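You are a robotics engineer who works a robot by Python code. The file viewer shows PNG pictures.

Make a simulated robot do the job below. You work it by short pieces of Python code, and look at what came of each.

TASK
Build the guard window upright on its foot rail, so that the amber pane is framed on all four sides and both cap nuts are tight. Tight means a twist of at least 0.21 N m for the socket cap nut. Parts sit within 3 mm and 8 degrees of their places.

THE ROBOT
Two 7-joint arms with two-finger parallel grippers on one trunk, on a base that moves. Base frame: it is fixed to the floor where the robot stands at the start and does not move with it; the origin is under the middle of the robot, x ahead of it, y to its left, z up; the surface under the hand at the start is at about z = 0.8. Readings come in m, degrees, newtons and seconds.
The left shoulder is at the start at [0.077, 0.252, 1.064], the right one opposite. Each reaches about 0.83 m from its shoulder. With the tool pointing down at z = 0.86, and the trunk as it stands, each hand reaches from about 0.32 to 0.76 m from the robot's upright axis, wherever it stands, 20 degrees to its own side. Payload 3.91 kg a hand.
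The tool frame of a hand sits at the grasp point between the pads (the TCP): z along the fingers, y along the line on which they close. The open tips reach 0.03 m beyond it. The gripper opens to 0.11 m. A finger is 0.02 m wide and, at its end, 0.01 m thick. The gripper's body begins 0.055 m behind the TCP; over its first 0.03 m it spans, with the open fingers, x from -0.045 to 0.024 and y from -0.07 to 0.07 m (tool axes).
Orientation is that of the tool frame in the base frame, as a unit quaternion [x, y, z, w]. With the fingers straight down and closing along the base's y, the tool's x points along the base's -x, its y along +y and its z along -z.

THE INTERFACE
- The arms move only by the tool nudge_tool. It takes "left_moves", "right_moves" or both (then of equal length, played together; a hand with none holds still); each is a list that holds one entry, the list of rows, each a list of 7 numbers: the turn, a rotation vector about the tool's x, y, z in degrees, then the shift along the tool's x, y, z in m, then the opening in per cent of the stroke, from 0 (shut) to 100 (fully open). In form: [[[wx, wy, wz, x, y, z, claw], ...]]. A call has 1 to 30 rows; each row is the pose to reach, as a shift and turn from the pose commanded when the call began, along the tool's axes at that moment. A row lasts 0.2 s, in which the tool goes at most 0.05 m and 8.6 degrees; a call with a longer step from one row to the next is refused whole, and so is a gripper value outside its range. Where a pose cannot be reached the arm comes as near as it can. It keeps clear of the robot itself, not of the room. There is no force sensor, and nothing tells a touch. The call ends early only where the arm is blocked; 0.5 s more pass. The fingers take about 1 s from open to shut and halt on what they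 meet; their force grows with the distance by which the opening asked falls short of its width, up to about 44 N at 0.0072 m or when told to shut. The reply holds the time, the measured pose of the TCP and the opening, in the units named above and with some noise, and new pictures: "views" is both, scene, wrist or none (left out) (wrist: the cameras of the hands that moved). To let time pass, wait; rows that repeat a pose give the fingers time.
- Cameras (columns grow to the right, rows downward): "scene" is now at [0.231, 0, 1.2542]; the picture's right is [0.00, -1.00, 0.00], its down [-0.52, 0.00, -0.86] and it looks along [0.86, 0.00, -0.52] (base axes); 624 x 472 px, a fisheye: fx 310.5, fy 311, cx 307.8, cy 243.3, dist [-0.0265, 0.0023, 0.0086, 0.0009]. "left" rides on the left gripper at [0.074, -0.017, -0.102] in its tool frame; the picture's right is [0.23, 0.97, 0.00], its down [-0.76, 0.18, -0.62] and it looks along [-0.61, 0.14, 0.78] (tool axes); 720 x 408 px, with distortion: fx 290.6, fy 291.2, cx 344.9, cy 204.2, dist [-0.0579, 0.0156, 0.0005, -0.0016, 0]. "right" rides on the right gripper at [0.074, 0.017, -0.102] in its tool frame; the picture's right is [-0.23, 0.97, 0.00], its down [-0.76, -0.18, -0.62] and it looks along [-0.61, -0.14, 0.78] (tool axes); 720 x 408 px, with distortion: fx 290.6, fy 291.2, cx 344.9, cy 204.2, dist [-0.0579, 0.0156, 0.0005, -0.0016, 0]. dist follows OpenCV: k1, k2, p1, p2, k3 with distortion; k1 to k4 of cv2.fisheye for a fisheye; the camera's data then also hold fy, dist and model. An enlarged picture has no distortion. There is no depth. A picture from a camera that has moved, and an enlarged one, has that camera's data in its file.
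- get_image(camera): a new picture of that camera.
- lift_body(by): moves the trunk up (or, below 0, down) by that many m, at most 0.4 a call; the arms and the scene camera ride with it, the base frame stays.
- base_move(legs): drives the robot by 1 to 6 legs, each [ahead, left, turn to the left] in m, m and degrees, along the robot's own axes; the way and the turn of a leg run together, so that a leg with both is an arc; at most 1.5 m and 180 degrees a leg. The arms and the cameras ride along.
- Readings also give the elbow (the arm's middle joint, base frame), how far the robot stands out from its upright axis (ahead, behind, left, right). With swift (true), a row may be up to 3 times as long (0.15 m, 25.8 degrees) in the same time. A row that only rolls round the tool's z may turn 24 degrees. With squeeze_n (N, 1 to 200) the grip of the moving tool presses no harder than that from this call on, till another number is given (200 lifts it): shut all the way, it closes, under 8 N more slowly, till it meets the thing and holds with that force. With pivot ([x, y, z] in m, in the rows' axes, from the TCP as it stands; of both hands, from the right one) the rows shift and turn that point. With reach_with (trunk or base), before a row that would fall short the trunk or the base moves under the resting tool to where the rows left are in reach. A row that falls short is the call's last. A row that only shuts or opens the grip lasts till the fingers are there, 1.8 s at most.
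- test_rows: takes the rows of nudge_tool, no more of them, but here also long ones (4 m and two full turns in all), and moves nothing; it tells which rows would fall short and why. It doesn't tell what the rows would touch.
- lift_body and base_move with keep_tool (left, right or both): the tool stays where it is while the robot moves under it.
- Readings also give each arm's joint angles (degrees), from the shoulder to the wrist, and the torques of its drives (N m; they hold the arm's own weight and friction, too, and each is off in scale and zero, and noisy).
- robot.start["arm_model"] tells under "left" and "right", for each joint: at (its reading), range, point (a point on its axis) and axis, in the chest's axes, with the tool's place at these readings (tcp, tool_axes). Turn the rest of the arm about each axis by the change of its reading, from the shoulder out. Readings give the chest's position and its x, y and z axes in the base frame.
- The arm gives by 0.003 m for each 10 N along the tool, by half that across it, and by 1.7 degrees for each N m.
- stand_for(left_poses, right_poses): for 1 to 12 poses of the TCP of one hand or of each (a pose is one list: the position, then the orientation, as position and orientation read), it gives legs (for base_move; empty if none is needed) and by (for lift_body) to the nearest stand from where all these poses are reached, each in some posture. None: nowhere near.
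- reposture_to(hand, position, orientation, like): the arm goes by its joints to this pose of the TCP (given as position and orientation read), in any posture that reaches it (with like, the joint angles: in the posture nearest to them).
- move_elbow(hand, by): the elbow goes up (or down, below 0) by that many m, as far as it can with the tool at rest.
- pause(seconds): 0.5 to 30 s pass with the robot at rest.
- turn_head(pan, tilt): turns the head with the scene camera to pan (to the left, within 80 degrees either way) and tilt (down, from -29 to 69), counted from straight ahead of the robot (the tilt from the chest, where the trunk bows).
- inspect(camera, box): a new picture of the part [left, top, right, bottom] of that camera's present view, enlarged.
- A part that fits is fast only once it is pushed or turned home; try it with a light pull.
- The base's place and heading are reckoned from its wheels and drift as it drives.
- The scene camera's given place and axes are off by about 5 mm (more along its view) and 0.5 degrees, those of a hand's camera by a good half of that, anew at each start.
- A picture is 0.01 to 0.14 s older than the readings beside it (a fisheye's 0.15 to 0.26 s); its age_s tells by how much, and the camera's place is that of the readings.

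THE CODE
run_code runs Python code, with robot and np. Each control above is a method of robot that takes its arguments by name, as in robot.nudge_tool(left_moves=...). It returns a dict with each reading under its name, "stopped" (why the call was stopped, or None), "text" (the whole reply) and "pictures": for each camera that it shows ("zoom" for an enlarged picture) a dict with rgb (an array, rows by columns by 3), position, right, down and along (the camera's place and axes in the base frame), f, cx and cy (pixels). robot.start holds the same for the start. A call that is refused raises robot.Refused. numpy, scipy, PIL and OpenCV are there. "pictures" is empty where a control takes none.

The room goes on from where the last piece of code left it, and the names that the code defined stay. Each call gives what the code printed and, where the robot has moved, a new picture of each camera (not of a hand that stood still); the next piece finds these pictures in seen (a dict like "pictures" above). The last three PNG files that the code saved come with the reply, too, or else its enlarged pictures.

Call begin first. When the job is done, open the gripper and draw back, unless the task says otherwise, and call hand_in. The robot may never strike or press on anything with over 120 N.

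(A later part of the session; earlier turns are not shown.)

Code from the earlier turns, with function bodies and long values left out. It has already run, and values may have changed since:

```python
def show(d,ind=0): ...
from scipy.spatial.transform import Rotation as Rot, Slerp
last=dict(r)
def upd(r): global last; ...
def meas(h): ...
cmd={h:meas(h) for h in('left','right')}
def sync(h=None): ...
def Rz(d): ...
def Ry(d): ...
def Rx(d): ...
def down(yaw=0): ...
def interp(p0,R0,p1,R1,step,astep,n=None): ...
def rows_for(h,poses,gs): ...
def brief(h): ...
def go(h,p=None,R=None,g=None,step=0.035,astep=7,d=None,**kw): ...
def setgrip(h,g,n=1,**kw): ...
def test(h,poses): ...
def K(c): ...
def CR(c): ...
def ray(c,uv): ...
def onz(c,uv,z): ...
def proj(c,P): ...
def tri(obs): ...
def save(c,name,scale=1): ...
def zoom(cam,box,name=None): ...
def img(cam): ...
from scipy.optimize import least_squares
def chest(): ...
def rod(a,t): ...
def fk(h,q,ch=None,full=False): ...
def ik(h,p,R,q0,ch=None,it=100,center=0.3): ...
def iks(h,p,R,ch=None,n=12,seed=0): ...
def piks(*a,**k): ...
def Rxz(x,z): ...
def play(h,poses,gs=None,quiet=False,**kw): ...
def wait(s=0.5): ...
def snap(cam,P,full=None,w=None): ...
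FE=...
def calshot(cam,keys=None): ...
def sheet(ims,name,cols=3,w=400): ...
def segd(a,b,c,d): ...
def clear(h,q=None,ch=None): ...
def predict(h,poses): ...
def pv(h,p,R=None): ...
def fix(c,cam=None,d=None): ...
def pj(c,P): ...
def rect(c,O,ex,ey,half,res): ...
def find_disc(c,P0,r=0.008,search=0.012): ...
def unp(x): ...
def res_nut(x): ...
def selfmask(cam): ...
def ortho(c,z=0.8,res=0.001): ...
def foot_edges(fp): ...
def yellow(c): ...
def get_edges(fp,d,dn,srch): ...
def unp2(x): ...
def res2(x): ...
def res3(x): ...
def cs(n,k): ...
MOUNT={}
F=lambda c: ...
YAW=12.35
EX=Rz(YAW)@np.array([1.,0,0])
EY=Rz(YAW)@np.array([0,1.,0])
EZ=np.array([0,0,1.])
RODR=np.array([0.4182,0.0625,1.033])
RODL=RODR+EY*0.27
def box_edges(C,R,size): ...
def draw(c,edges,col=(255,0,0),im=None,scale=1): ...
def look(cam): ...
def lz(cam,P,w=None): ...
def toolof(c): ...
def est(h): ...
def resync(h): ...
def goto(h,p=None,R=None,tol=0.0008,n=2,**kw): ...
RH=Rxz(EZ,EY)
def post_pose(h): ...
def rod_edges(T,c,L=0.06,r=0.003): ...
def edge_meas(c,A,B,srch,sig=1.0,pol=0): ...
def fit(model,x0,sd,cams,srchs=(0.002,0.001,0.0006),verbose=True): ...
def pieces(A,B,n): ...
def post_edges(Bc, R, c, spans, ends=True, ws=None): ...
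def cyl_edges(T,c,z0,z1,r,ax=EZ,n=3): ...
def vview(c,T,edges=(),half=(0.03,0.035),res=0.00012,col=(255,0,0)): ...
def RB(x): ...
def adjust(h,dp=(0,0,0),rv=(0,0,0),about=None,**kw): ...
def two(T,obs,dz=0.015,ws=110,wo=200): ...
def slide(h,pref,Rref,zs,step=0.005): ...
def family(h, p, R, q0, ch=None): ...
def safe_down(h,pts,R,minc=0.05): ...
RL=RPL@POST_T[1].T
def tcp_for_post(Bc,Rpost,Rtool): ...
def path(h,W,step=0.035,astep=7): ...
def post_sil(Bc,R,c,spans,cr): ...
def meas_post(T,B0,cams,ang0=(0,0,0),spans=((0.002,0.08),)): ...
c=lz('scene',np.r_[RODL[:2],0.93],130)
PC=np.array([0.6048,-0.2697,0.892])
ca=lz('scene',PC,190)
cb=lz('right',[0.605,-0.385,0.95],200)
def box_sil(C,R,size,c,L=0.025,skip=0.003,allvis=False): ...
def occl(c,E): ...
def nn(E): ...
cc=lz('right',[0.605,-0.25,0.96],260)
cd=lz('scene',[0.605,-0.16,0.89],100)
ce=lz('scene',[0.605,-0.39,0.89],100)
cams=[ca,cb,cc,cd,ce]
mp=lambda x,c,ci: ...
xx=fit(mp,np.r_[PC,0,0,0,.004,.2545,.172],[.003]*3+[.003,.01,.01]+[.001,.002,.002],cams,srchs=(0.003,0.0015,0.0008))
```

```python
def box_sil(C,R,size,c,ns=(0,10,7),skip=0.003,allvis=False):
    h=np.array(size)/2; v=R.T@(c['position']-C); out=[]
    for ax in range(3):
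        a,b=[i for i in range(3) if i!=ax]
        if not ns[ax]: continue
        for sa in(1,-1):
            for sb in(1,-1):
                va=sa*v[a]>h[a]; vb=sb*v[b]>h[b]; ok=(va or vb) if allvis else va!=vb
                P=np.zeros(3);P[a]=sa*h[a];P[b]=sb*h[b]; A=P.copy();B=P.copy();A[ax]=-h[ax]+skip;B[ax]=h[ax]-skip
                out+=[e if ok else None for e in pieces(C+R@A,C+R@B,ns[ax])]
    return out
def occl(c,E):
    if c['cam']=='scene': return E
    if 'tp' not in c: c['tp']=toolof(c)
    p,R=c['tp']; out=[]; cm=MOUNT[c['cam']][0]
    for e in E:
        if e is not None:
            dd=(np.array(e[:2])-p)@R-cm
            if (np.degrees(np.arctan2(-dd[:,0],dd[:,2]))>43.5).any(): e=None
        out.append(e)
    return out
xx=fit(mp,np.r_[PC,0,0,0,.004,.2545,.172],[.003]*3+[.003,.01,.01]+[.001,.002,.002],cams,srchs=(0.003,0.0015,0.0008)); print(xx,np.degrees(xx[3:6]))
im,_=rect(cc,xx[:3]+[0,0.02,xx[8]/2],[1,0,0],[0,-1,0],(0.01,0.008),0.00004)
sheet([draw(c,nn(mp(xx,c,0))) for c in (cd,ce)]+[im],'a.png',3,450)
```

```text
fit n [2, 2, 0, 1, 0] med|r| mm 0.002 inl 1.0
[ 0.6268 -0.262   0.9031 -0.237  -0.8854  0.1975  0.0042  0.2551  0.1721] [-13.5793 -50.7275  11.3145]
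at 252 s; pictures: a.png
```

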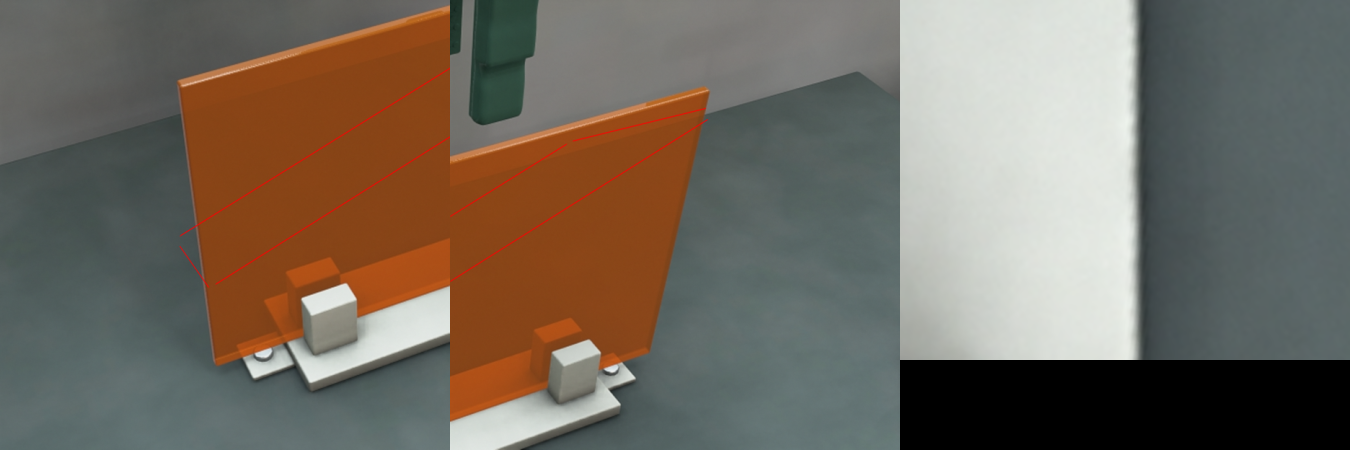

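```python
FORCE=[False]
def box_sil(C,R,size,c,ns=(0,10,7),skip=0.003,allvis=False):
    h=np.array(size)/2; v=R.T@(c['position']-C); out=[]
    for ax in range(3):
        a,b=[i for i in range(3) if i!=ax]
        if not ns[ax]: continue
        for sa in(1,-1):
            for sb in(1,-1):
                va=sa*v[a]>h[a]; vb=sb*v[b]>h[b]; ok=FORCE[0] or ((va or vb) if allvis else va!=vb)
                P=np.zeros(3);P[a]=sa*h[a];P[b]=sb*h[b]; A=P.copy();B=P.copy();A[ax]=-h[ax]+skip;B[ax]=h[ax]-skip
                out+=[e if ok else None for e in pieces(C+R@A,C+R@B,ns[ax])]
    return out
_occl=occl
def occl(c,E): return E if FORCE[0] else _occl(c,E)
def fit(model,x0,sd,cams,srchs=(0.002,0.001,0.0006),verbose=True):
    x0=np.array(x0,float); x=x0.copy(); sd=np.array(sd,float)
    for srch in srchs:
        M=[]; FORCE[0]=False
        for ci,c in enumerate(cams):
            J=[];U=[]
            for j,e in enumerate(model(x,c,ci)):
                if e is None: continue
                m=edge_meas(c,e[0],e[1],srch)
                if m is not None: J.append(j);U.append(m[0])
            M.append((J,np.array(U)))
        def res(x):
            r=[]
            for ci,c in enumerate(cams):
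                J,U=M[ci]
                if not J: continue
                E=model(x,c,ci); S=np.array([E[j][:2] for j in J]); ab=pj(c,S.reshape(-1,3)).reshape(-1,2,2)
                t=ab[:,1]-ab[:,0]; t/=np.linalg.norm(t,axis=1)[:,None]; dep=(S.mean(1)-c['position'])@c['along']; d=U-ab[:,0]
                r+=list((-d[:,0]*t[:,1]+d[:,1]*t[:,0])*dep/c['f']/0.00015)
            return np.r_[r,0.5*(x-x0)/sd]
        FORCE[0]=True
        try: s=least_squares(res,x,loss='cauchy' if srch<0.0015 else 'soft_l1',x_scale=sd); x=s.x
        finally: FORCE[0]=False
    rr=s.fun[:-len(x)]*0.15
    if verbose: print('  fit n',[len(m[0]) for m in M],'med|r| mm',round(float(np.median(np.abs(rr))),3),'inl',round(float(np.mean(np.abs(rr)<0.3)),2))
    return x
xx=fit(mp,np.r_[PC,0,0,0,.004,.2545,.172],[.003]*3+[.003,.01,.01]+[.001,.002,.002],cams,srchs=(0.003,0.0015,0.0008)); print(xx,np.degrees(xx[3:6]))
im,_=rect(cc,xx[:3]+[0,0.02,xx[8]/2],[1,0,0],[0,-1,0],(0.01,0.01),0.00004)
sheet([draw(c,nn(mp(xx,c,0))) for c in (cd,ce)]+[im],'a.png',3,450)
```

```text
fit n [34, 5, 8, 15, 16] med|r| mm 0.033 inl 0.99
[ 0.604  -0.2706  0.8918 -0.0019 -0.0382  0.004  -0.0009  0.2567  0.1798] [-0.1103 -2.1862  0.229 ]
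at 252 s; pictures: a.png
```

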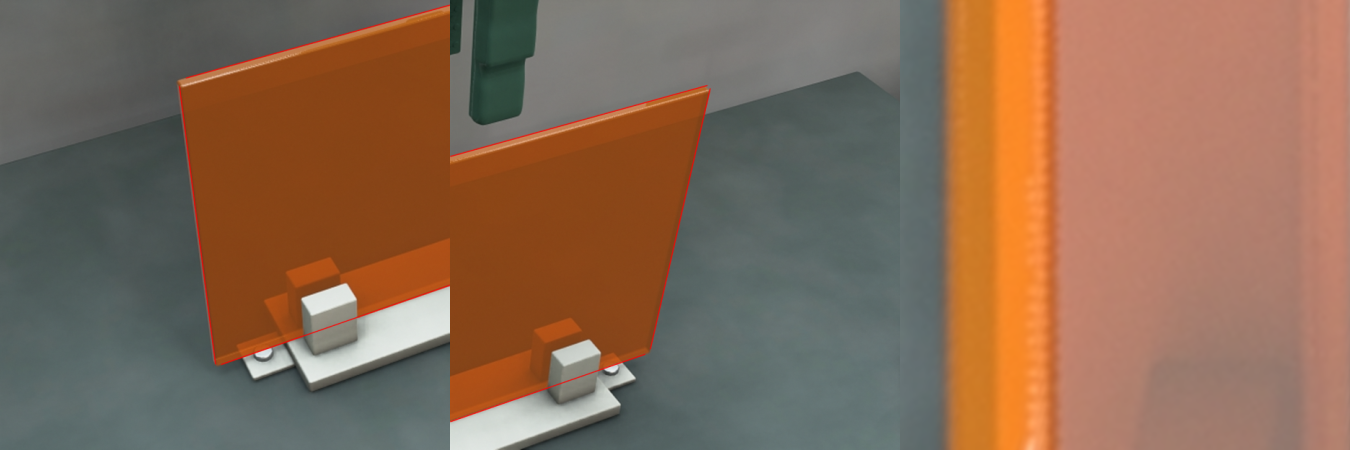

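```python
xx=fit(mp,np.r_[0.6015,-0.27,0.892,0,-0.02,0,.0048,.254,.173],[.003]*3+[.003,.03,.01]+[.00001,.002,.002],cams,srchs=(0.003,0.0015,0.0008)); print(xx,np.degrees(xx[3:6]))
Rpn=Rot.from_rotvec(xx[3:6]).as_matrix(); print('top',xx[:3]+Rpn[:,2]*xx[8]/2,'bot',xx[:3]-Rpn[:,2]*xx[8]/2)
save(draw(cc,nn(mp(xx,cc,0))),'a.png')
```

```text
fit n [34, 5, 9, 15, 17] med|r| mm 0.044 inl 0.95
[ 0.6016 -0.2683  0.8928 -0.0022 -0.0373  0.0045  0.0048  0.252   0.1686] [-0.1281 -2.1361  0.2576]
top [ 0.5985 -0.2682  0.977 ] bot [ 0.6048 -0.2685  0.8086]
at 252 s; pictures: a.png
```

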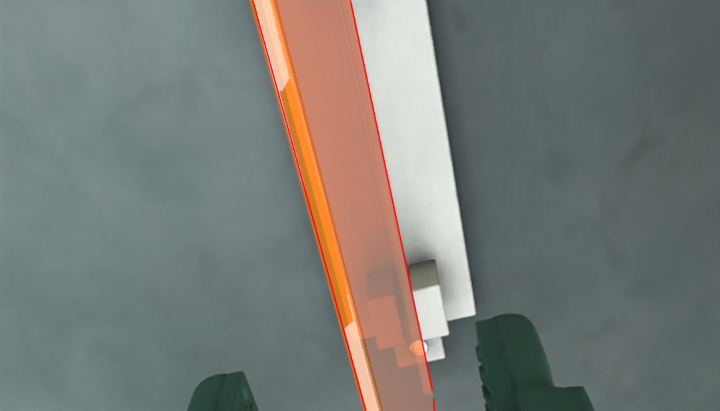

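```python
PANE=np.array([0.0048,0.252,0.1690]); PC=xx[:3].copy()
RG=Rxz(Rpn[:,1],-Rpn[:,2]); top=PC+Rpn[:,2]*PANE[2]/2
goto('right',top+Rpn[:,2]*0.045,RG,g=30,n=1)
goto('right',top-Rpn[:,2]*0.005,RG,step=0.012,n=2)
setgrip('right',8,n=2,quiet=True); setgrip('right',0,n=3,squeeze_n=200); wait()
pg,Rg=est('right'); PANE_T=(Rg.T@(PC-pg),Rg.T@Rpn); print(PANE_T)
cmd['right']=(pg,Rg)
go('right',d=Rpn[:,2]*0.05,step=0.008); wait()
c=lz('scene',PC+[0,0,0.05],200); p,R=est('right'); save(draw(c,box_edges(p+R@PANE_T[0],R@PANE_T[1],PANE)),'a.png')
```

```text
right at [ 0.5976 -0.2676  1.0234] err [0.8 0.5 1.2] [-0.11  0.02  0.26] w 0.0343 q [134.6, 38.8, -102.7, 79.3, -78.2, 89.1, -51.4] clear 0.327
right at [ 0.5993 -0.2676  0.9716] err [ 0.6  0.6 -0.7] [-0.15  0.23  0.17] w 0.0326 q [130.7, 39.0, -105.4, 80.5, -80.2, 83.4, -50.7] clear 0.32
right t 262.3 p [ 0.599  -0.2668  0.9716] err mm [-0.3  0.8  0. ] rot err [ 0.12 -0.21 -0.26] w 0.0047 q [130.7, 39.1, -105.4, 80.6, -80.3, 83.4, -50.5]
(array([-0.0004, -0.0005,  0.0787]), array([[ 0.0005,  1.    , -0.0024],
       [ 1.    , -0.0005, -0.0025],
       [-0.0025, -0.0024, -1.    ]]))
right t 264.7 p [ 0.5972 -0.2686  1.0202] err mm [-0.4 -1.1 -1.3] rot err [ 0.1   0.05 -0.06] w 0.0047 q [134.6, 38.8, -103.1, 79.3, -78.1, 88.9, -51.3]
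at 265 s; pictures: scene, right, a.png
```

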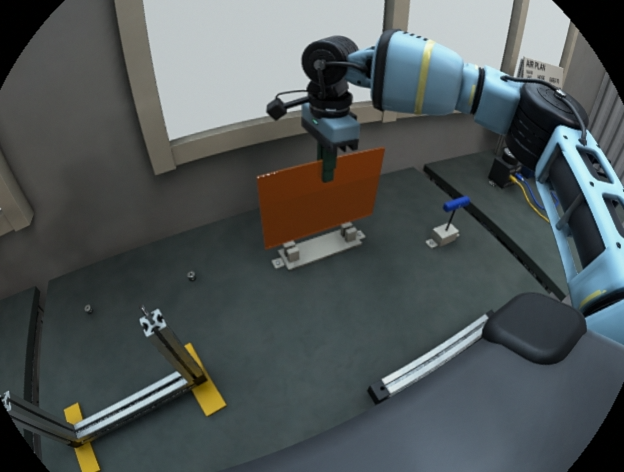

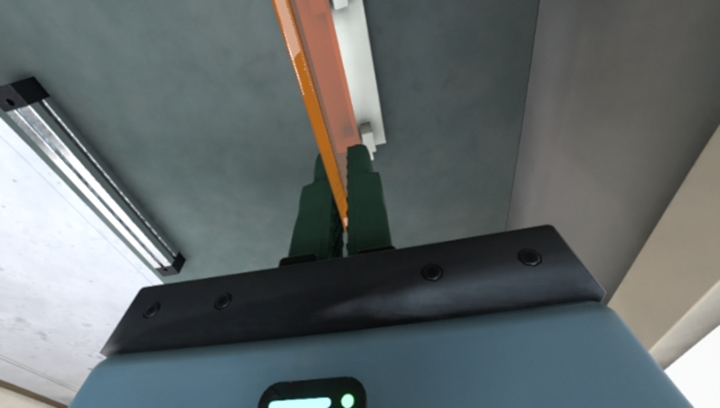

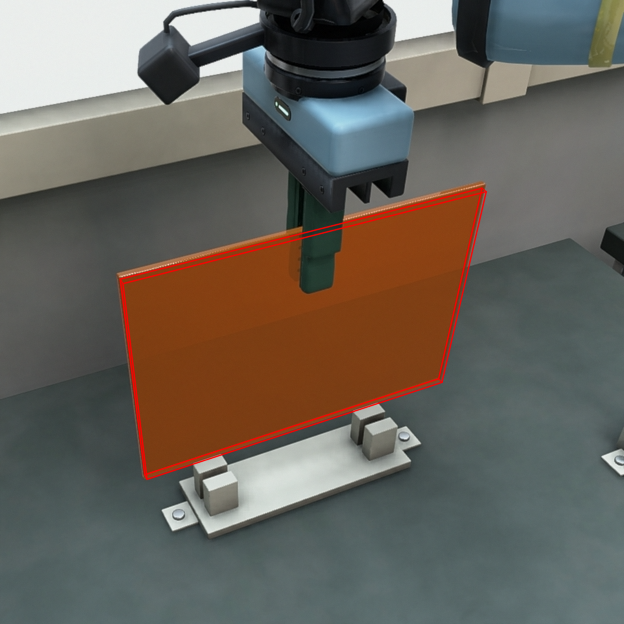

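```python
RV=down(-90+YAW)
go('right',[0.54,-0.22,1.12],RV,step=0.025)
r=upd(robot.lift_body(by=0.05)); resync('right'); resync('left'); print(cmd['right'][0],cmd['left'][0],last['chest position'])
go('right',[0.52,-0.18,1.22],RV,step=0.025)
r=upd(robot.base_move(legs=[[0,0.14,0]])); print(r['text']); wait(); resync('right'); resync('left')
upd(robot.turn_head(pan=10,tilt=45))
```

```text
right t 266.6 p [ 0.5388 -0.2209  1.117 ] err mm [-1.2 -0.9 -3. ] rot err [-0.04 -0.41 -0.17] w 0.0047 q [143.6, 37.8, -98.0, 87.3, -70.3, 98.8, -52.6]
[ 0.5391 -0.221   1.1674] [0.3704 0.426  1.1764] [0.0315, -0.0009, 1.1933]
right t 268.9 p [ 0.5193 -0.1783  1.2197] err mm [-0.7  1.7 -0.3] rot err [ 0.27 -0.22 -0.17] w 0.0047 q [133.6, 30.5, -83.3, 81.1, -73.3, 109.7, -47.5]
t: 271.1
left_position: [0.3714, 0.5641, 1.1779]
left_orientation: [0.617, -0.5, 0.472, 0.382]
left_gripper_width: 0.0656
left_joint angles: [20.8, 66.2, 33.9, 101.3, 141.0, -91.1, 125.4]
left_joint torques: [7.13, 15.23, 5.47, 2.2, 0.84, 0.6, 0.03]
left_elbow: [0.0733, 0.7026, 1.0622]
right_position: [0.5186, -0.0392, 1.22]
right_orientation: [0.629, 0.777, 0.001, 0.0]
right_gripper_width: 0.0047
right_joint angles: [133.6, 30.5, -83.2, 81.1, -73.3, 109.8, -47.5]
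right_joint torques: [27.88, -0.21, 11.42, -2.76, -0.03, -0.04, -0.15]
right_elbow: [0.3314, -0.2575, 1.2956]
trunk travel left (down, up): [-0.441, 0.073]
robot x, y, heading: [0.0017, 0.1378, -0.1]
stands out: [0.579, 0.28, 0.671, 0.467]
chest position: [0.0318, 0.1398, 1.191]
chest axes: [[0.9277, -0.0018, -0.3734], [0.0017, 1.0, -0.0006], [0.3734, -0.0001, 0.9277]]
head pan, tilt: [-25.0, 45.0]
at 273 s; pictures: scene, right, left
```

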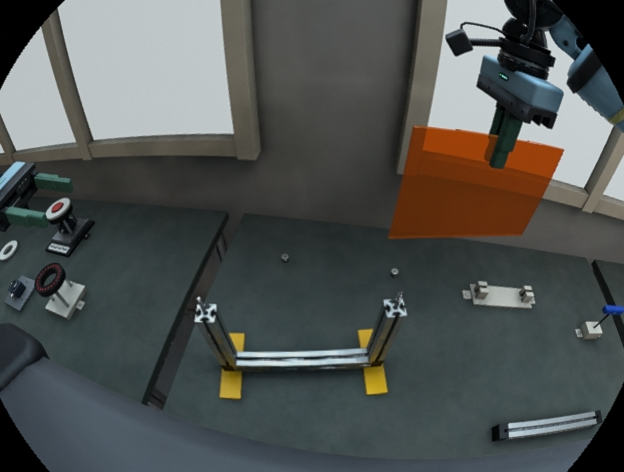

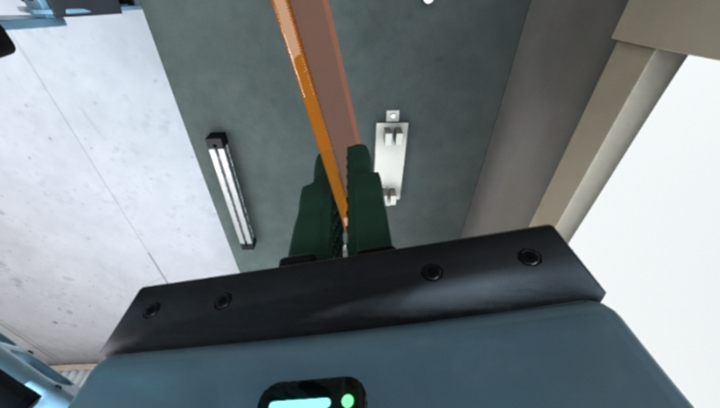

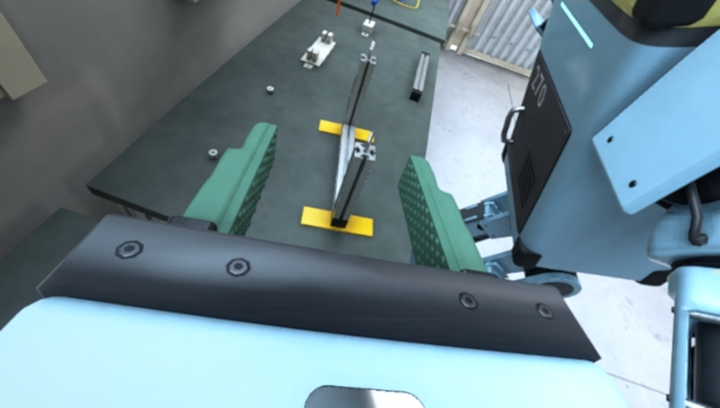

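```python
cl=lz('scene',np.r_[RODL[:2],0.995],60); crr=lz('scene',np.r_[RODR[:2],0.995],60)
ims=[rect(c,np.r_[T[:2],0.995],-EY,-EX,0.024,0.00008)[0] for c,T in((cl,RODL),(crr,RODR))]
save(np.hstack(ims),'a.png')
for k in('nutL','nutR'):
    c=lz('scene',FE[k]); print(k,(find_disc(c,FE[k],r=0.0083)[0]-FE[k])*1e3)
```

```text
nutL [ 0.2804  0.9327 -0.    ]
nutR [1.1493 1.169  0.    ]
at 273 s; pictures: a.png
```

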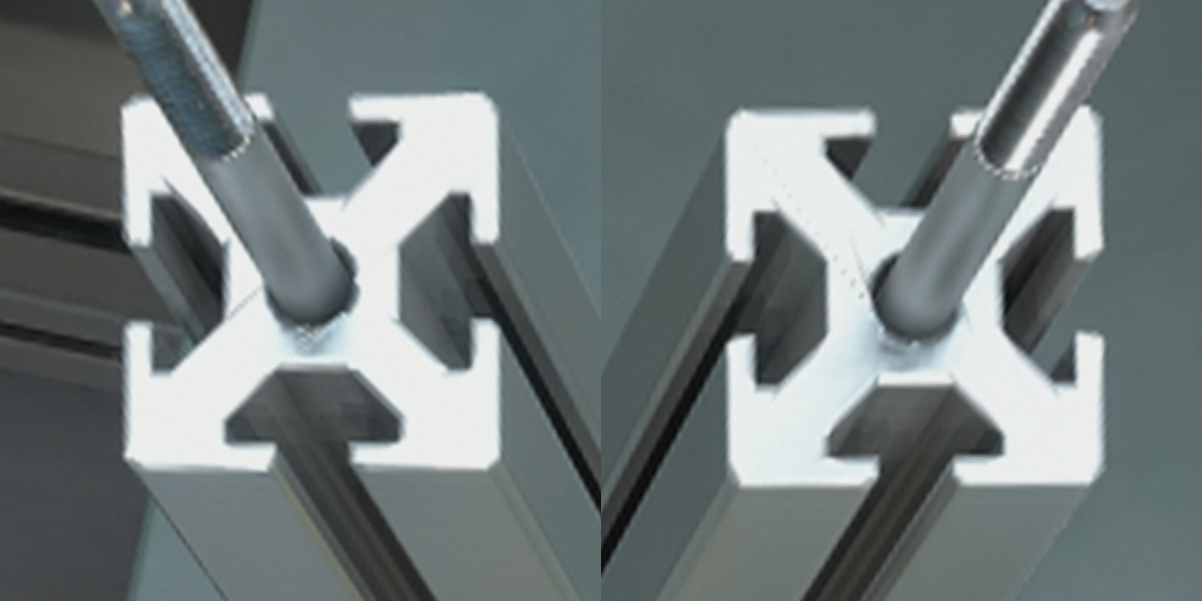

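```python
def top_edges(C,yaw):
    R=Rz(YAW+np.degrees(yaw)); out=[]; N=[np.array(n,float) for n in[(1,0,0),(0,1,0),(-1,0,0),(0,-1,0)]]
    for i,n in enumerate(N):
        t=N[(i+1)%4]
        for s in(1,-1): out.append((C+R@(0.015*n+s*0.0045*t),C+R@(0.015*n+s*0.013*t)))
        out.append((C+R@(0.007*n-0.002*t),C+R@(0.007*n+0.002*t)))
    return out
PTL=np.r_[0.3615,0.3255,0.995]; PTR=np.r_[0.4188,0.0614,0.995]
MID=(PTL+PTR)/2
def pane_pose():
    p,R=est('right'); return p+R@PANE_T[0],R@PANE_T[1]
RPW=Rz(YAW); RT=RPW@PANE_T[1].T
pT=MID+[0,0,0.055+PANE[2]/2]-RT@PANE_T[0]; print(pT)
pv('right',pT,RT)
goto('right',pT,RT,step=0.02,n=1)
goto('left',RODL+EY*0.125+EX*0.06+[0,0,0.075],RL,g=100,n=0); print(last['right_elbow'])
C,Rp=pane_pose()
c=look('scene'); save(draw(c,box_edges(C,Rp,PANE),scale=1.5),'a.png')
```

```text
[0.3908 0.1941 1.2132]
(((np.float64(0.222), 'hand', 'rodR'), np.float64(0.0), 12), array([140.,   4., -84.,  86., -62.,  99., -16.]), np.float64(0.0), 7)
every row is in reach
right at [0.39   0.1938 1.2137] err [-0.8 -0.4  0.5] [ 0.13 -0.04  0.18] w 0.0047 q [142.0, 3.7, -86.6, 86.1, -60.1, 96.8, -17.5] clear 0.246
left at [0.3935 0.461  1.108 ] err [ 1.2 -0.2 -0. ] [-0.19 -0.07 -0.13] w 0.1098 q [21.3, 61.1, 18.3, 115.1, 132.4, -73.8, 124.0] clear 0.186
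[0.3396, -0.1054, 1.3522]
at 280 s; pictures: scene, right, left, a.png
```

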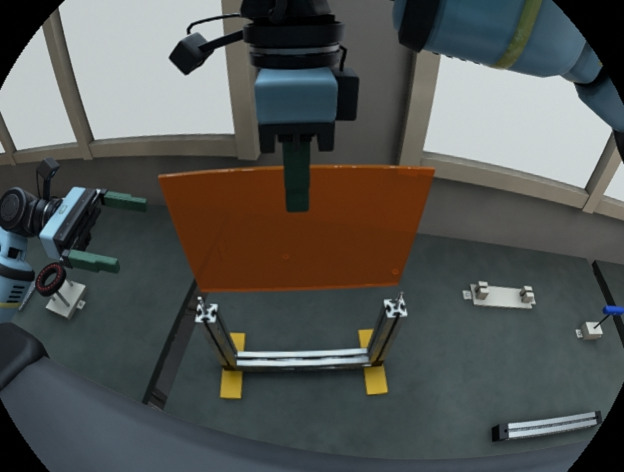

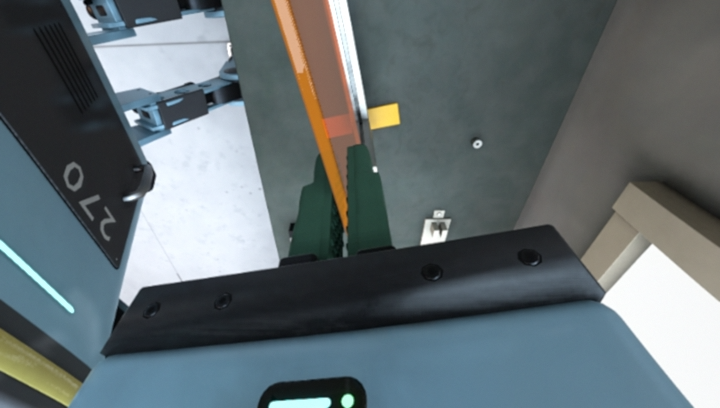

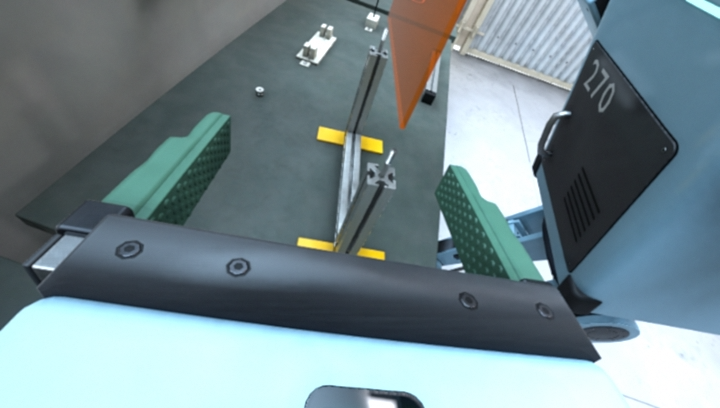

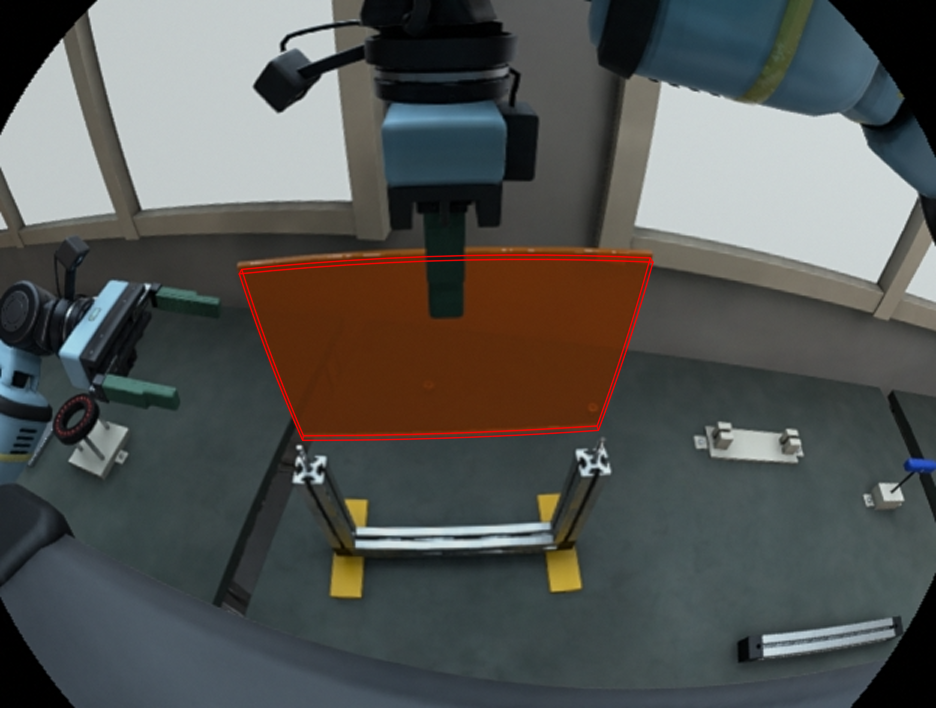

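```python
def pert(E,c,d):
    R=Rot.from_rotvec(d[3:]).as_matrix(); o=c['position']
    return [None if e is None else (o+R@(e[0]-o)+d[:3],o+R@(e[1]-o)+d[:3]) for e in E]
def pane_model(x,c,ci):
    E=box_sil(x[:3],RB(x[3:6]),[0.0048,x[6],x[7]],c)
    if c.get('posts',True): E=E+top_edges(np.r_[x[8:10],x[14]],x[10])+top_edges(np.r_[x[11:13],x[14]],x[13])
    E=occl(c,E)
    return pert(E,c,x[15:21]) if c['cam']=='left' else E
def angs(Rp):
    rv=Rot.from_matrix(Rp@Rz(-YAW)).as_rotvec(); return rv
def meas_pane(C,ang,xprev=None,zup=0.01,show=True,sdsize=0.00002):
    cams=[lz('scene',PTL+[0,0,zup]-EY*0.015,80),lz('scene',PTR+[0,0,zup]+EY*0.015,80),lz('left',PTL+[0,0,zup]-EY*0.015,170),lz('left',PTR+[0,0,zup]+EY*0.02,120),lz('scene',C,290)]
    cams[4]['posts']=False
    x0=np.r_[C,ang,PANE[1:],PTL[:2],0,PTR[:2],0,PTL[2],np.zeros(6)]
    if xprev is not None: x0[8:]=xprev[8:]
    x=fit(pane_model,x0,[.003]*3+[.01]*3+[sdsize]*2+[.002,.002,.03]*2+[.001]+[.001]*3+[.002]*3,cams,srchs=(0.002,0.0012,0.0007))
    R=RB(x[3:6]); out={}
    for k,s,P in(('L',1,np.r_[x[8:10],x[14]]),('R',-1,np.r_[x[11:13],x[14]])):
        cn=x[:3]+R@[0,s*x[6]/2,-x[7]/2]; d=cn-(P-s*EY*0.009); out[k]=np.array([d@EX,d@EY,d[2]])
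    print('corner-slot (across,along,up) mm  L',np.round(out['L']*1e3,2),'R',np.round(out['R']*1e3,2),'lean',np.round(np.degrees([R[:,2]@EX,R[:,2]@EY]),2),'post yaw',np.round(np.degrees(x[[10,13]]),1),'spacing',round(np.linalg.norm(x[8:10]-x[11:13]),4))
    if show:
        ims=[]
        for c,P in zip(cams[:4],[PTL,PTR,PTL,PTR]):
            im=draw(c,nn(pane_model(x,c,0))); u=pj(c,P+[0,0,zup]-np.sign((P-MID)@EY)*EY*0.01); hh=205 if c['cam']=='left' else 230
            x0_=int(np.clip(u[0]-hh,0,im.shape[1]-2*hh)); y0_=int(np.clip(u[1]-hh,0,im.shape[0]-2*hh)); ims.append(im[y0_:y0_+2*hh,x0_:x0_+2*hh])
        sheet(ims,'a.png',2,440)
    return x,out
C,Rp=pane_pose(); PANE=np.array([0.0048,0.252,0.172])
xq,o=meas_pane(C+[0,0,0.0015],angs(Rp),zup=0.025,sdsize=0.002); print(xq)
```

```text
fit n [16, 16, 14, 18, 34] med|r| mm 0.04 inl 0.93
corner-slot (across,along,up) mm  L [-0.63  1.18 56.03] R [ 2.57  0.93 55.33] lean [-0.18 -0.16] post yaw [0.1 0.2] spacing 0.2703
[ 0.3911  0.1939  1.1354  0.0034 -0.0024  0.005   0.2526  0.1699  0.3626  0.3251  0.0025  0.4185  0.0607  0.0042  0.9947  0.0006  0.0016  0.0003
 -0.0002  0.0043 -0.0018]
at 280 s; pictures: a.png
```

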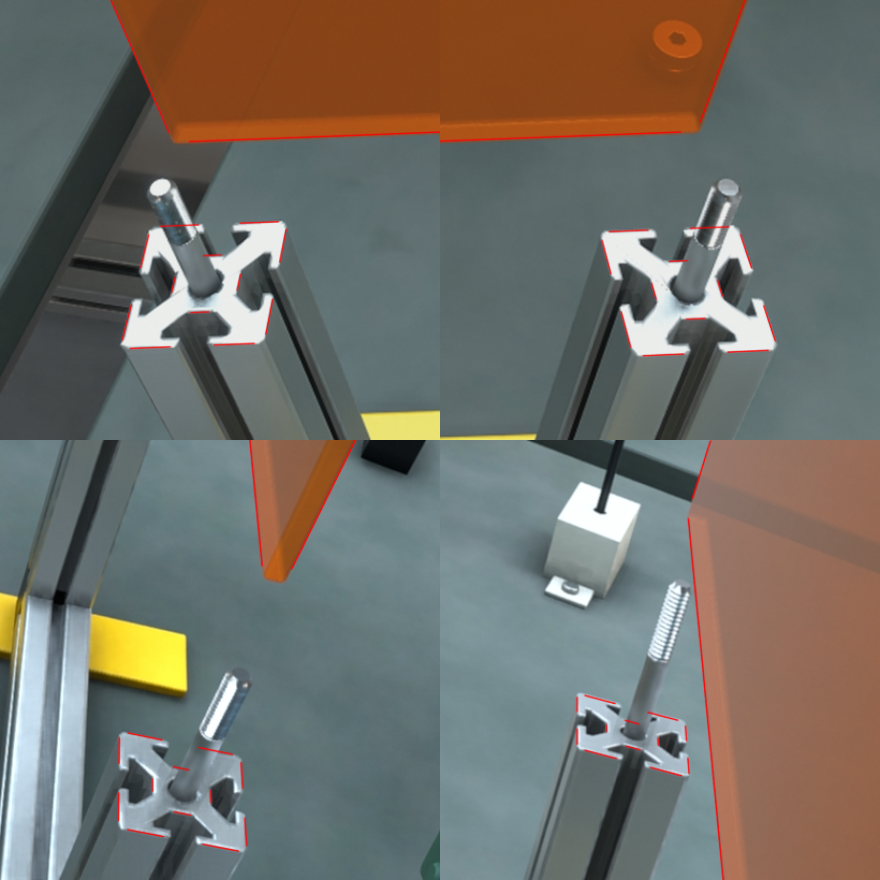

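```python
PANE=np.array([0.0048,xq[6],xq[7]]); PTL=np.r_[xq[8:10],xq[14]]; PTR=np.r_[xq[11:13],xq[14]]; MID=(PTL+PTR)/2
def pane_step(x,o,up,gain=1.0,tilt=0.0,step=0.006,lean_gain=0.7):
    R=RB(x[3:6]); m=(o['L']+o['R'])/2; dlt=o['L']-o['R']; w=PANE[1]
    rv=gain*(EZ*dlt[0]/w - EX*(dlt[2]-tilt)/w) - EY*(R[:,2]@EX)*lean_gain
    dp=-gain*(EX*m[0]+EY*m[1])+EZ*(up-m[2]); B=x[:3]-R[:,2]*PANE[2]/2
    adjust('right',dp,rv,about=B,step=step)
    dR=Rot.from_rotvec(rv).as_matrix()
    return B+dR@(x[:3]-B)+dp, angs(dR@R)
C,a=pane_step(xq,o,0.042); xq,o=meas_pane(C,a,xq,zup=0.02,show=False)
if abs(o['L'][1])<0.003:
    C,a=pane_step(xq,o,0.010); xq,o=meas_pane(C,a,xq,show=False)
    C,a=pane_step(xq,o,0.004); xq,o=meas_pane(C,a,xq)
```

```text
fit n [16, 16, 15, 17, 34] med|r| mm 0.045 inl 0.95
corner-slot (across,along,up) mm  L [-0.56  0.8  41.83] R [-1.81  0.8  41.26] lean [ 0.25 -0.13] post yaw [0.2 0.3] spacing 0.2705
  fit n [17, 17, 17, 17, 34] med|r| mm 0.065 inl 0.89
corner-slot (across,along,up) mm  L [ 0.3  -0.83 11.65] R [-0.62 -0.31 13.33] lean [-0.34  0.38] post yaw [0.3 0.4] spacing 0.2711
  fit n [18, 18, 18, 18, 34] med|r| mm 0.084 inl 0.94
corner-slot (across,along,up) mm  L [-0.12 -0.43  3.26] R [1.14 0.   2.34] lean [ 0.16 -0.21] post yaw [0.3 0.3] spacing 0.271
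at 285 s; pictures: scene, right, a.png
```

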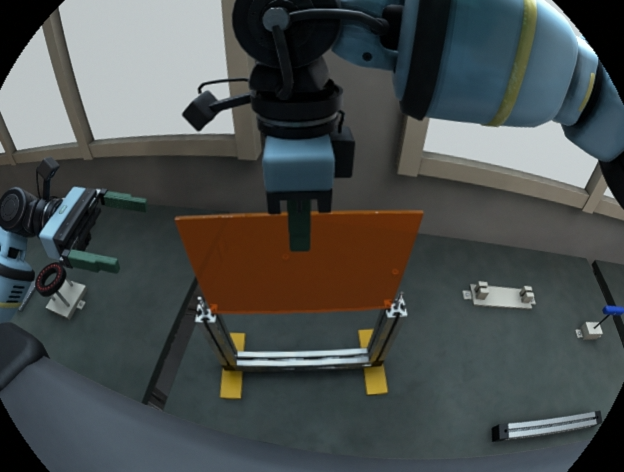

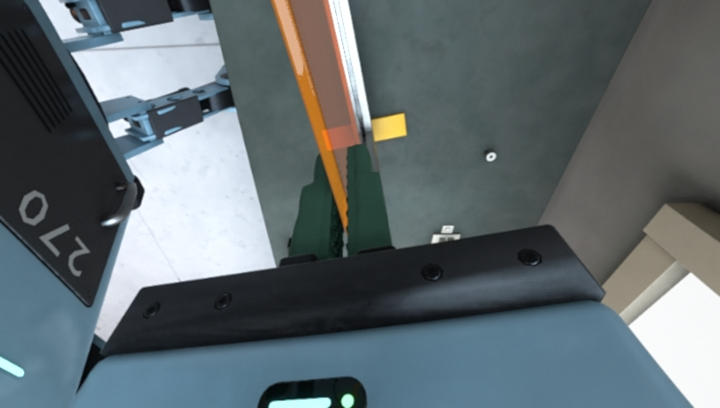

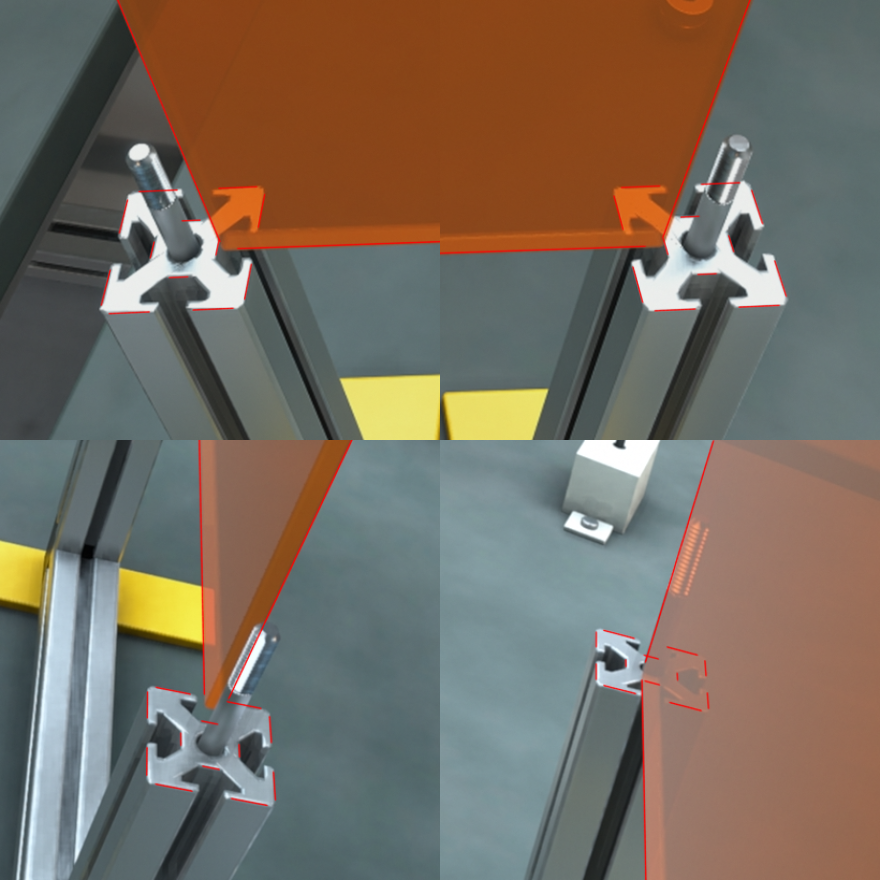

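```python
ok=False
for i in range(6):
    C,a=pane_step(xq,o,0.0022,gain=0.5,lean_gain=0.0); xq,o=meas_pane(C,a,xq,show=False)
    if max(abs(o['L'][0]),abs(o['R'][0]))<0.0005 and abs(o['L'][1])<0.001: ok=True; break
print(last['right_joint torques'])
if ok:
    adjust('right',[0,0,-0.006],step=0.001)
    xq,o=meas_pane(xq[:3]-[0,0,0.006],xq[3:6],xq); print(last['right_joint torques'])
```

```text
fit n [18, 18, 19, 17, 34] med|r| mm 0.085 inl 0.88
corner-slot (across,along,up) mm  L [-0.01  0.65  2.42] R [1.32 1.11 1.46] lean [ 0.15 -0.22] post yaw [0.3 0.2] spacing 0.271
  fit n [18, 17, 18, 17, 34] med|r| mm 0.073 inl 0.92
corner-slot (across,along,up) mm  L [-0.9   0.67  3.57] R [0.41 1.14 2.57] lean [ 0.16 -0.23] post yaw [0.2 0.3] spacing 0.271
  fit n [18, 17, 19, 17, 34] med|r| mm 0.079 inl 0.9
corner-slot (across,along,up) mm  L [ 1.13 -0.41  0.98] R [0.2  0.1  2.19] lean [0.18 0.27] post yaw [0.2 0.3] spacing 0.2711
  fit n [18, 17, 19, 17, 34] med|r| mm 0.074 inl 0.9
corner-slot (across,along,up) mm  L [ 0.24 -1.27  1.15] R [-0.63 -0.82  2.39] lean [0.19 0.28] post yaw [0.2 0.3] spacing 0.271
  fit n [18, 18, 19, 18, 34] med|r| mm 0.074 inl 0.92
corner-slot (across,along,up) mm  L [0.46 0.7  3.54] R [-0.39  1.17  2.6 ] lean [ 0.16 -0.21] post yaw [0.2 0.3] spacing 0.271
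[24.24, 4.07, 11.58, -4.8, 0.02, -0.12, -0.15]
  fit n [18, 17, 18, 17, 34] med|r| mm 0.062 inl 0.9
corner-slot (across,along,up) mm  L [-0.28  0.5  -2.46] R [-0.42  1.04 -3.49] lean [ 0.03 -0.24] post yaw [0.1 0.5] spacing 0.2711
[23.71, 4.16, 11.73, -4.83, 0.11, -0.08, -0.15]
at 292 s; pictures: scene, right, a.png
```

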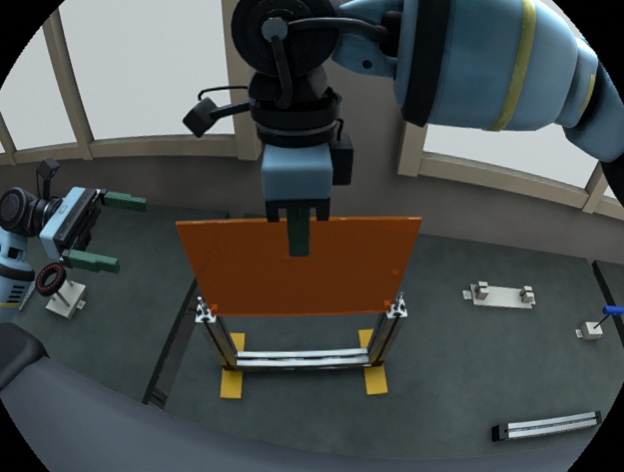

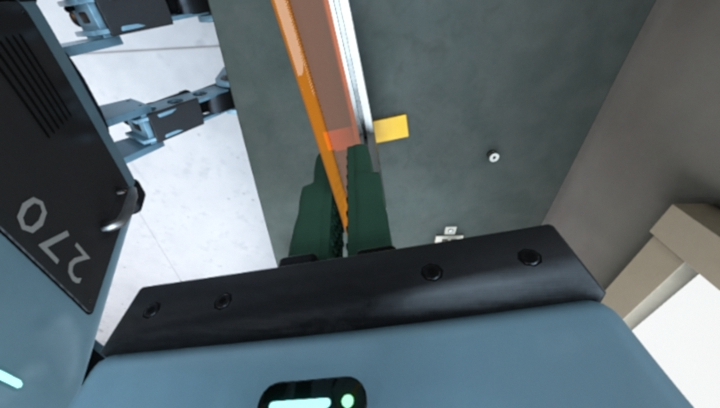

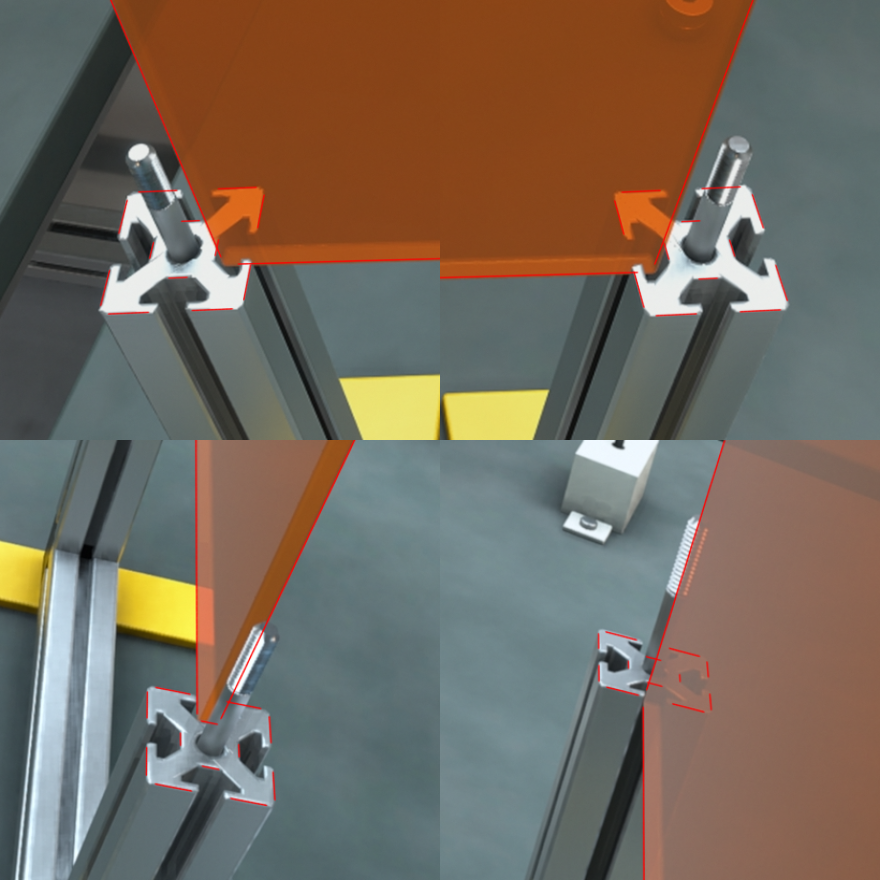

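```python
setgrip('right',0,squeeze_n=16,quiet=True); wait()
pe,Re=est('right'); pref=pe-EY*0.0006+EX*0.0002; Rref=Re; zo=pe[2]-(xq[2]-PANE[2]/2); print(pe,zo)
C0=xq[:3].copy(); pe0=pe.copy()
def chk():
    global xq,o
    pe,Re=est('right'); xq,o=meas_pane(np.r_[xq[:2],C0[2]+pe[2]-pe0[2]],xq[3:6],xq,show=False); print('   posts',xq[8:10],xq[11:13],'slip',round((xq[2]-C0[2]-pe[2]+pe0[2])*1e3,1))
for zs in([pe[2]-0.012,pe[2]-0.035],[pe[2]-0.065,pe[2]-0.095],[pe[2]-0.125,zo+0.840]):
    if not slide('right',pref,Rref,zs): break
    chk()
save(lz('scene',MID*[1,1,0]+[0,0,0.84],180),'b.png')
```

```text
[0.3908 0.1932 1.1544] 0.16352725154174863
z 1.1424 err [0.9 1.1 0.2] [0.04 0.07 0.04] [24.34, 4.04, 11.81, -4.54, -0.06, -0.09, -0.14] elbow [0.3517, -0.1097, 1.3226]
z 1.1194 err [-1.1 -0.9 -0.8] [ 0.1  -0.16  0.07] [24.0, 3.57, 11.96, -4.29, 0.3, -0.08, -0.13] elbow [0.3579, -0.1155, 1.3127]
  fit n [20, 20, 22, 16, 34] med|r| mm 0.077 inl 0.86
corner-slot (across,along,up) mm  L [  0.21  -0.93 -39.35] R [  0.    -0.36 -40.26] lean [-0.33 -0.2 ] post yaw [0.2 0.7] spacing 0.2711
   posts [0.3626 0.3255] [0.4183 0.0602] slip -1.1
z 1.0894 err [-0.4  0.1  1.6] [ 0.05 -0.11 -0.  ] [24.7, 3.24, 12.18, -3.77, 0.02, -0.1, -0.19] elbow [0.3658, -0.11, 1.2979]
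z 1.0594 err [ 0.3  0.4 -1.8] [0.23 0.16 0.08] [24.99, 3.94, 11.77, -4.46, -0.53, -0.05, -0.11] elbow [0.3695, -0.1123, 1.2829]
  fit n [22, 23, 23, 12, 34] med|r| mm 0.076 inl 0.8
corner-slot (across,along,up) mm  L [   0.14   -0.06 -100.04] R [  -0.2     0.4  -100.84] lean [-0.16 -0.18] post yaw [ 1.8 -0.9] spacing 0.271
   posts [0.364  0.3258] [0.4199 0.0606] slip -1.8
z 1.0294 err [ 0.9 -0.3  0.8] [-0.27 -0.17  0.08] [25.09, 3.51, 11.85, -3.26, -0.08, 0.12, -0.16] elbow [0.3699, -0.1097, 1.2722]
z 1.0035 err [ 0.1 -0.1 -0.1] [-0.42 -0.22  0.09] [25.03, 2.42, 12.29, -2.68, 0.07, -0.06, -0.14] elbow [0.3759, -0.1094, 1.2557]
  fit n [20, 20, 24, 4, 34] med|r| mm 0.104 inl 0.79
corner-slot (across,along,up) mm  L [  -0.35   -0.13 -153.14] R [  -0.16   -1.   -152.7 ] lean [0.45 0.1 ] post yaw [ 1.6 -0.3] spacing 0.2697
   posts [0.3617 0.324 ] [0.4173 0.0602] slip 3.0
at 306 s; pictures: scene, right, b.png
```

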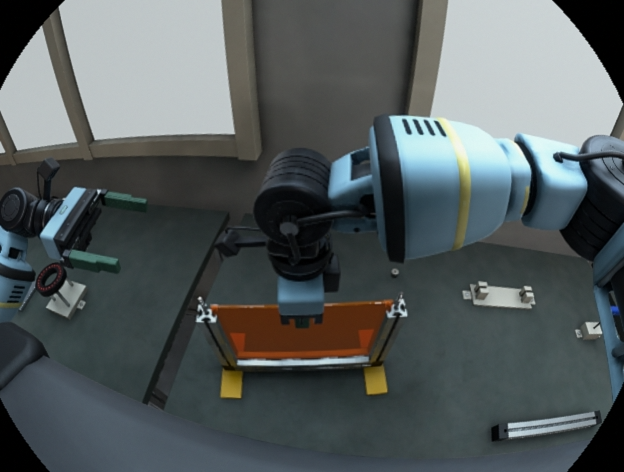

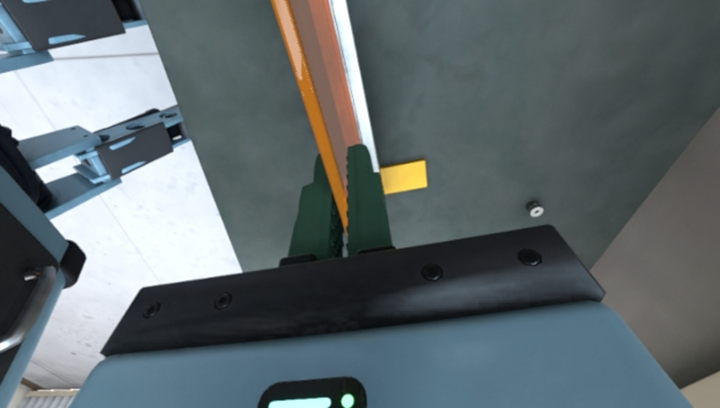

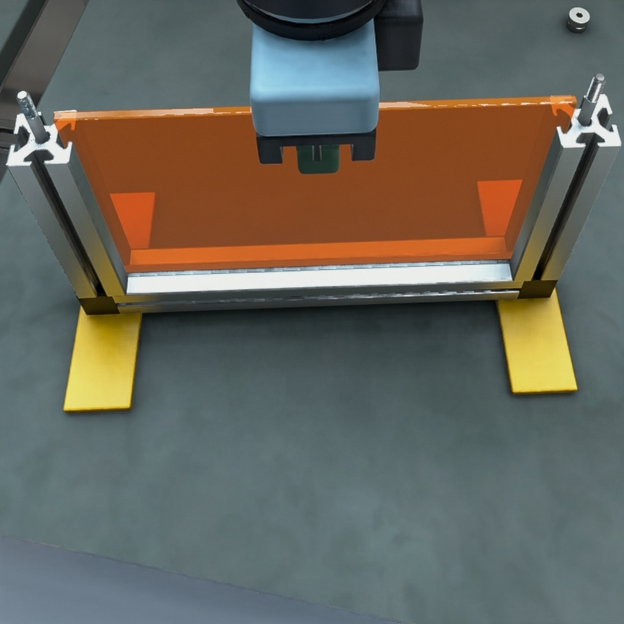

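```python
def pane_top():
    cams=[lz('scene',PTL-EY*0.03,70),lz('scene',PTR+EY*0.03,70),lz('left',PTL-EY*0.02,150)]
    return cams
for dz in(-0.004,-0.004,-0.003,-0.002):
    adjust('right',[0,0,dz],step=0.001); pe,Re=est('right'); print(pe,pe[2]-zo,last['right_joint torques'])
cams=pane_top(); sheet(cams[:2],'a.png',2,500); save(cams[2],'b.png')
```

```text
[0.3901 0.193  0.9981] 0.8345962700886248 [25.02, 2.28, 12.46, -2.59, -0.03, -0.13, -0.14]
[0.3903 0.1928 0.9948] 0.8312448302365635 [25.0, 2.0, 12.47, -2.48, 0.1, -0.13, -0.13]
[0.391  0.1925 0.9924] 0.8288245564097975 [25.07, 2.71, 12.54, -2.59, 0.0, -0.15, -0.15]
[0.3913 0.192  0.99  ] 0.8264605734511675 [23.22, 2.47, 10.48, -2.3, 0.11, -0.17, -0.15]
at 312 s; pictures: scene, right, a.png, b.png
```

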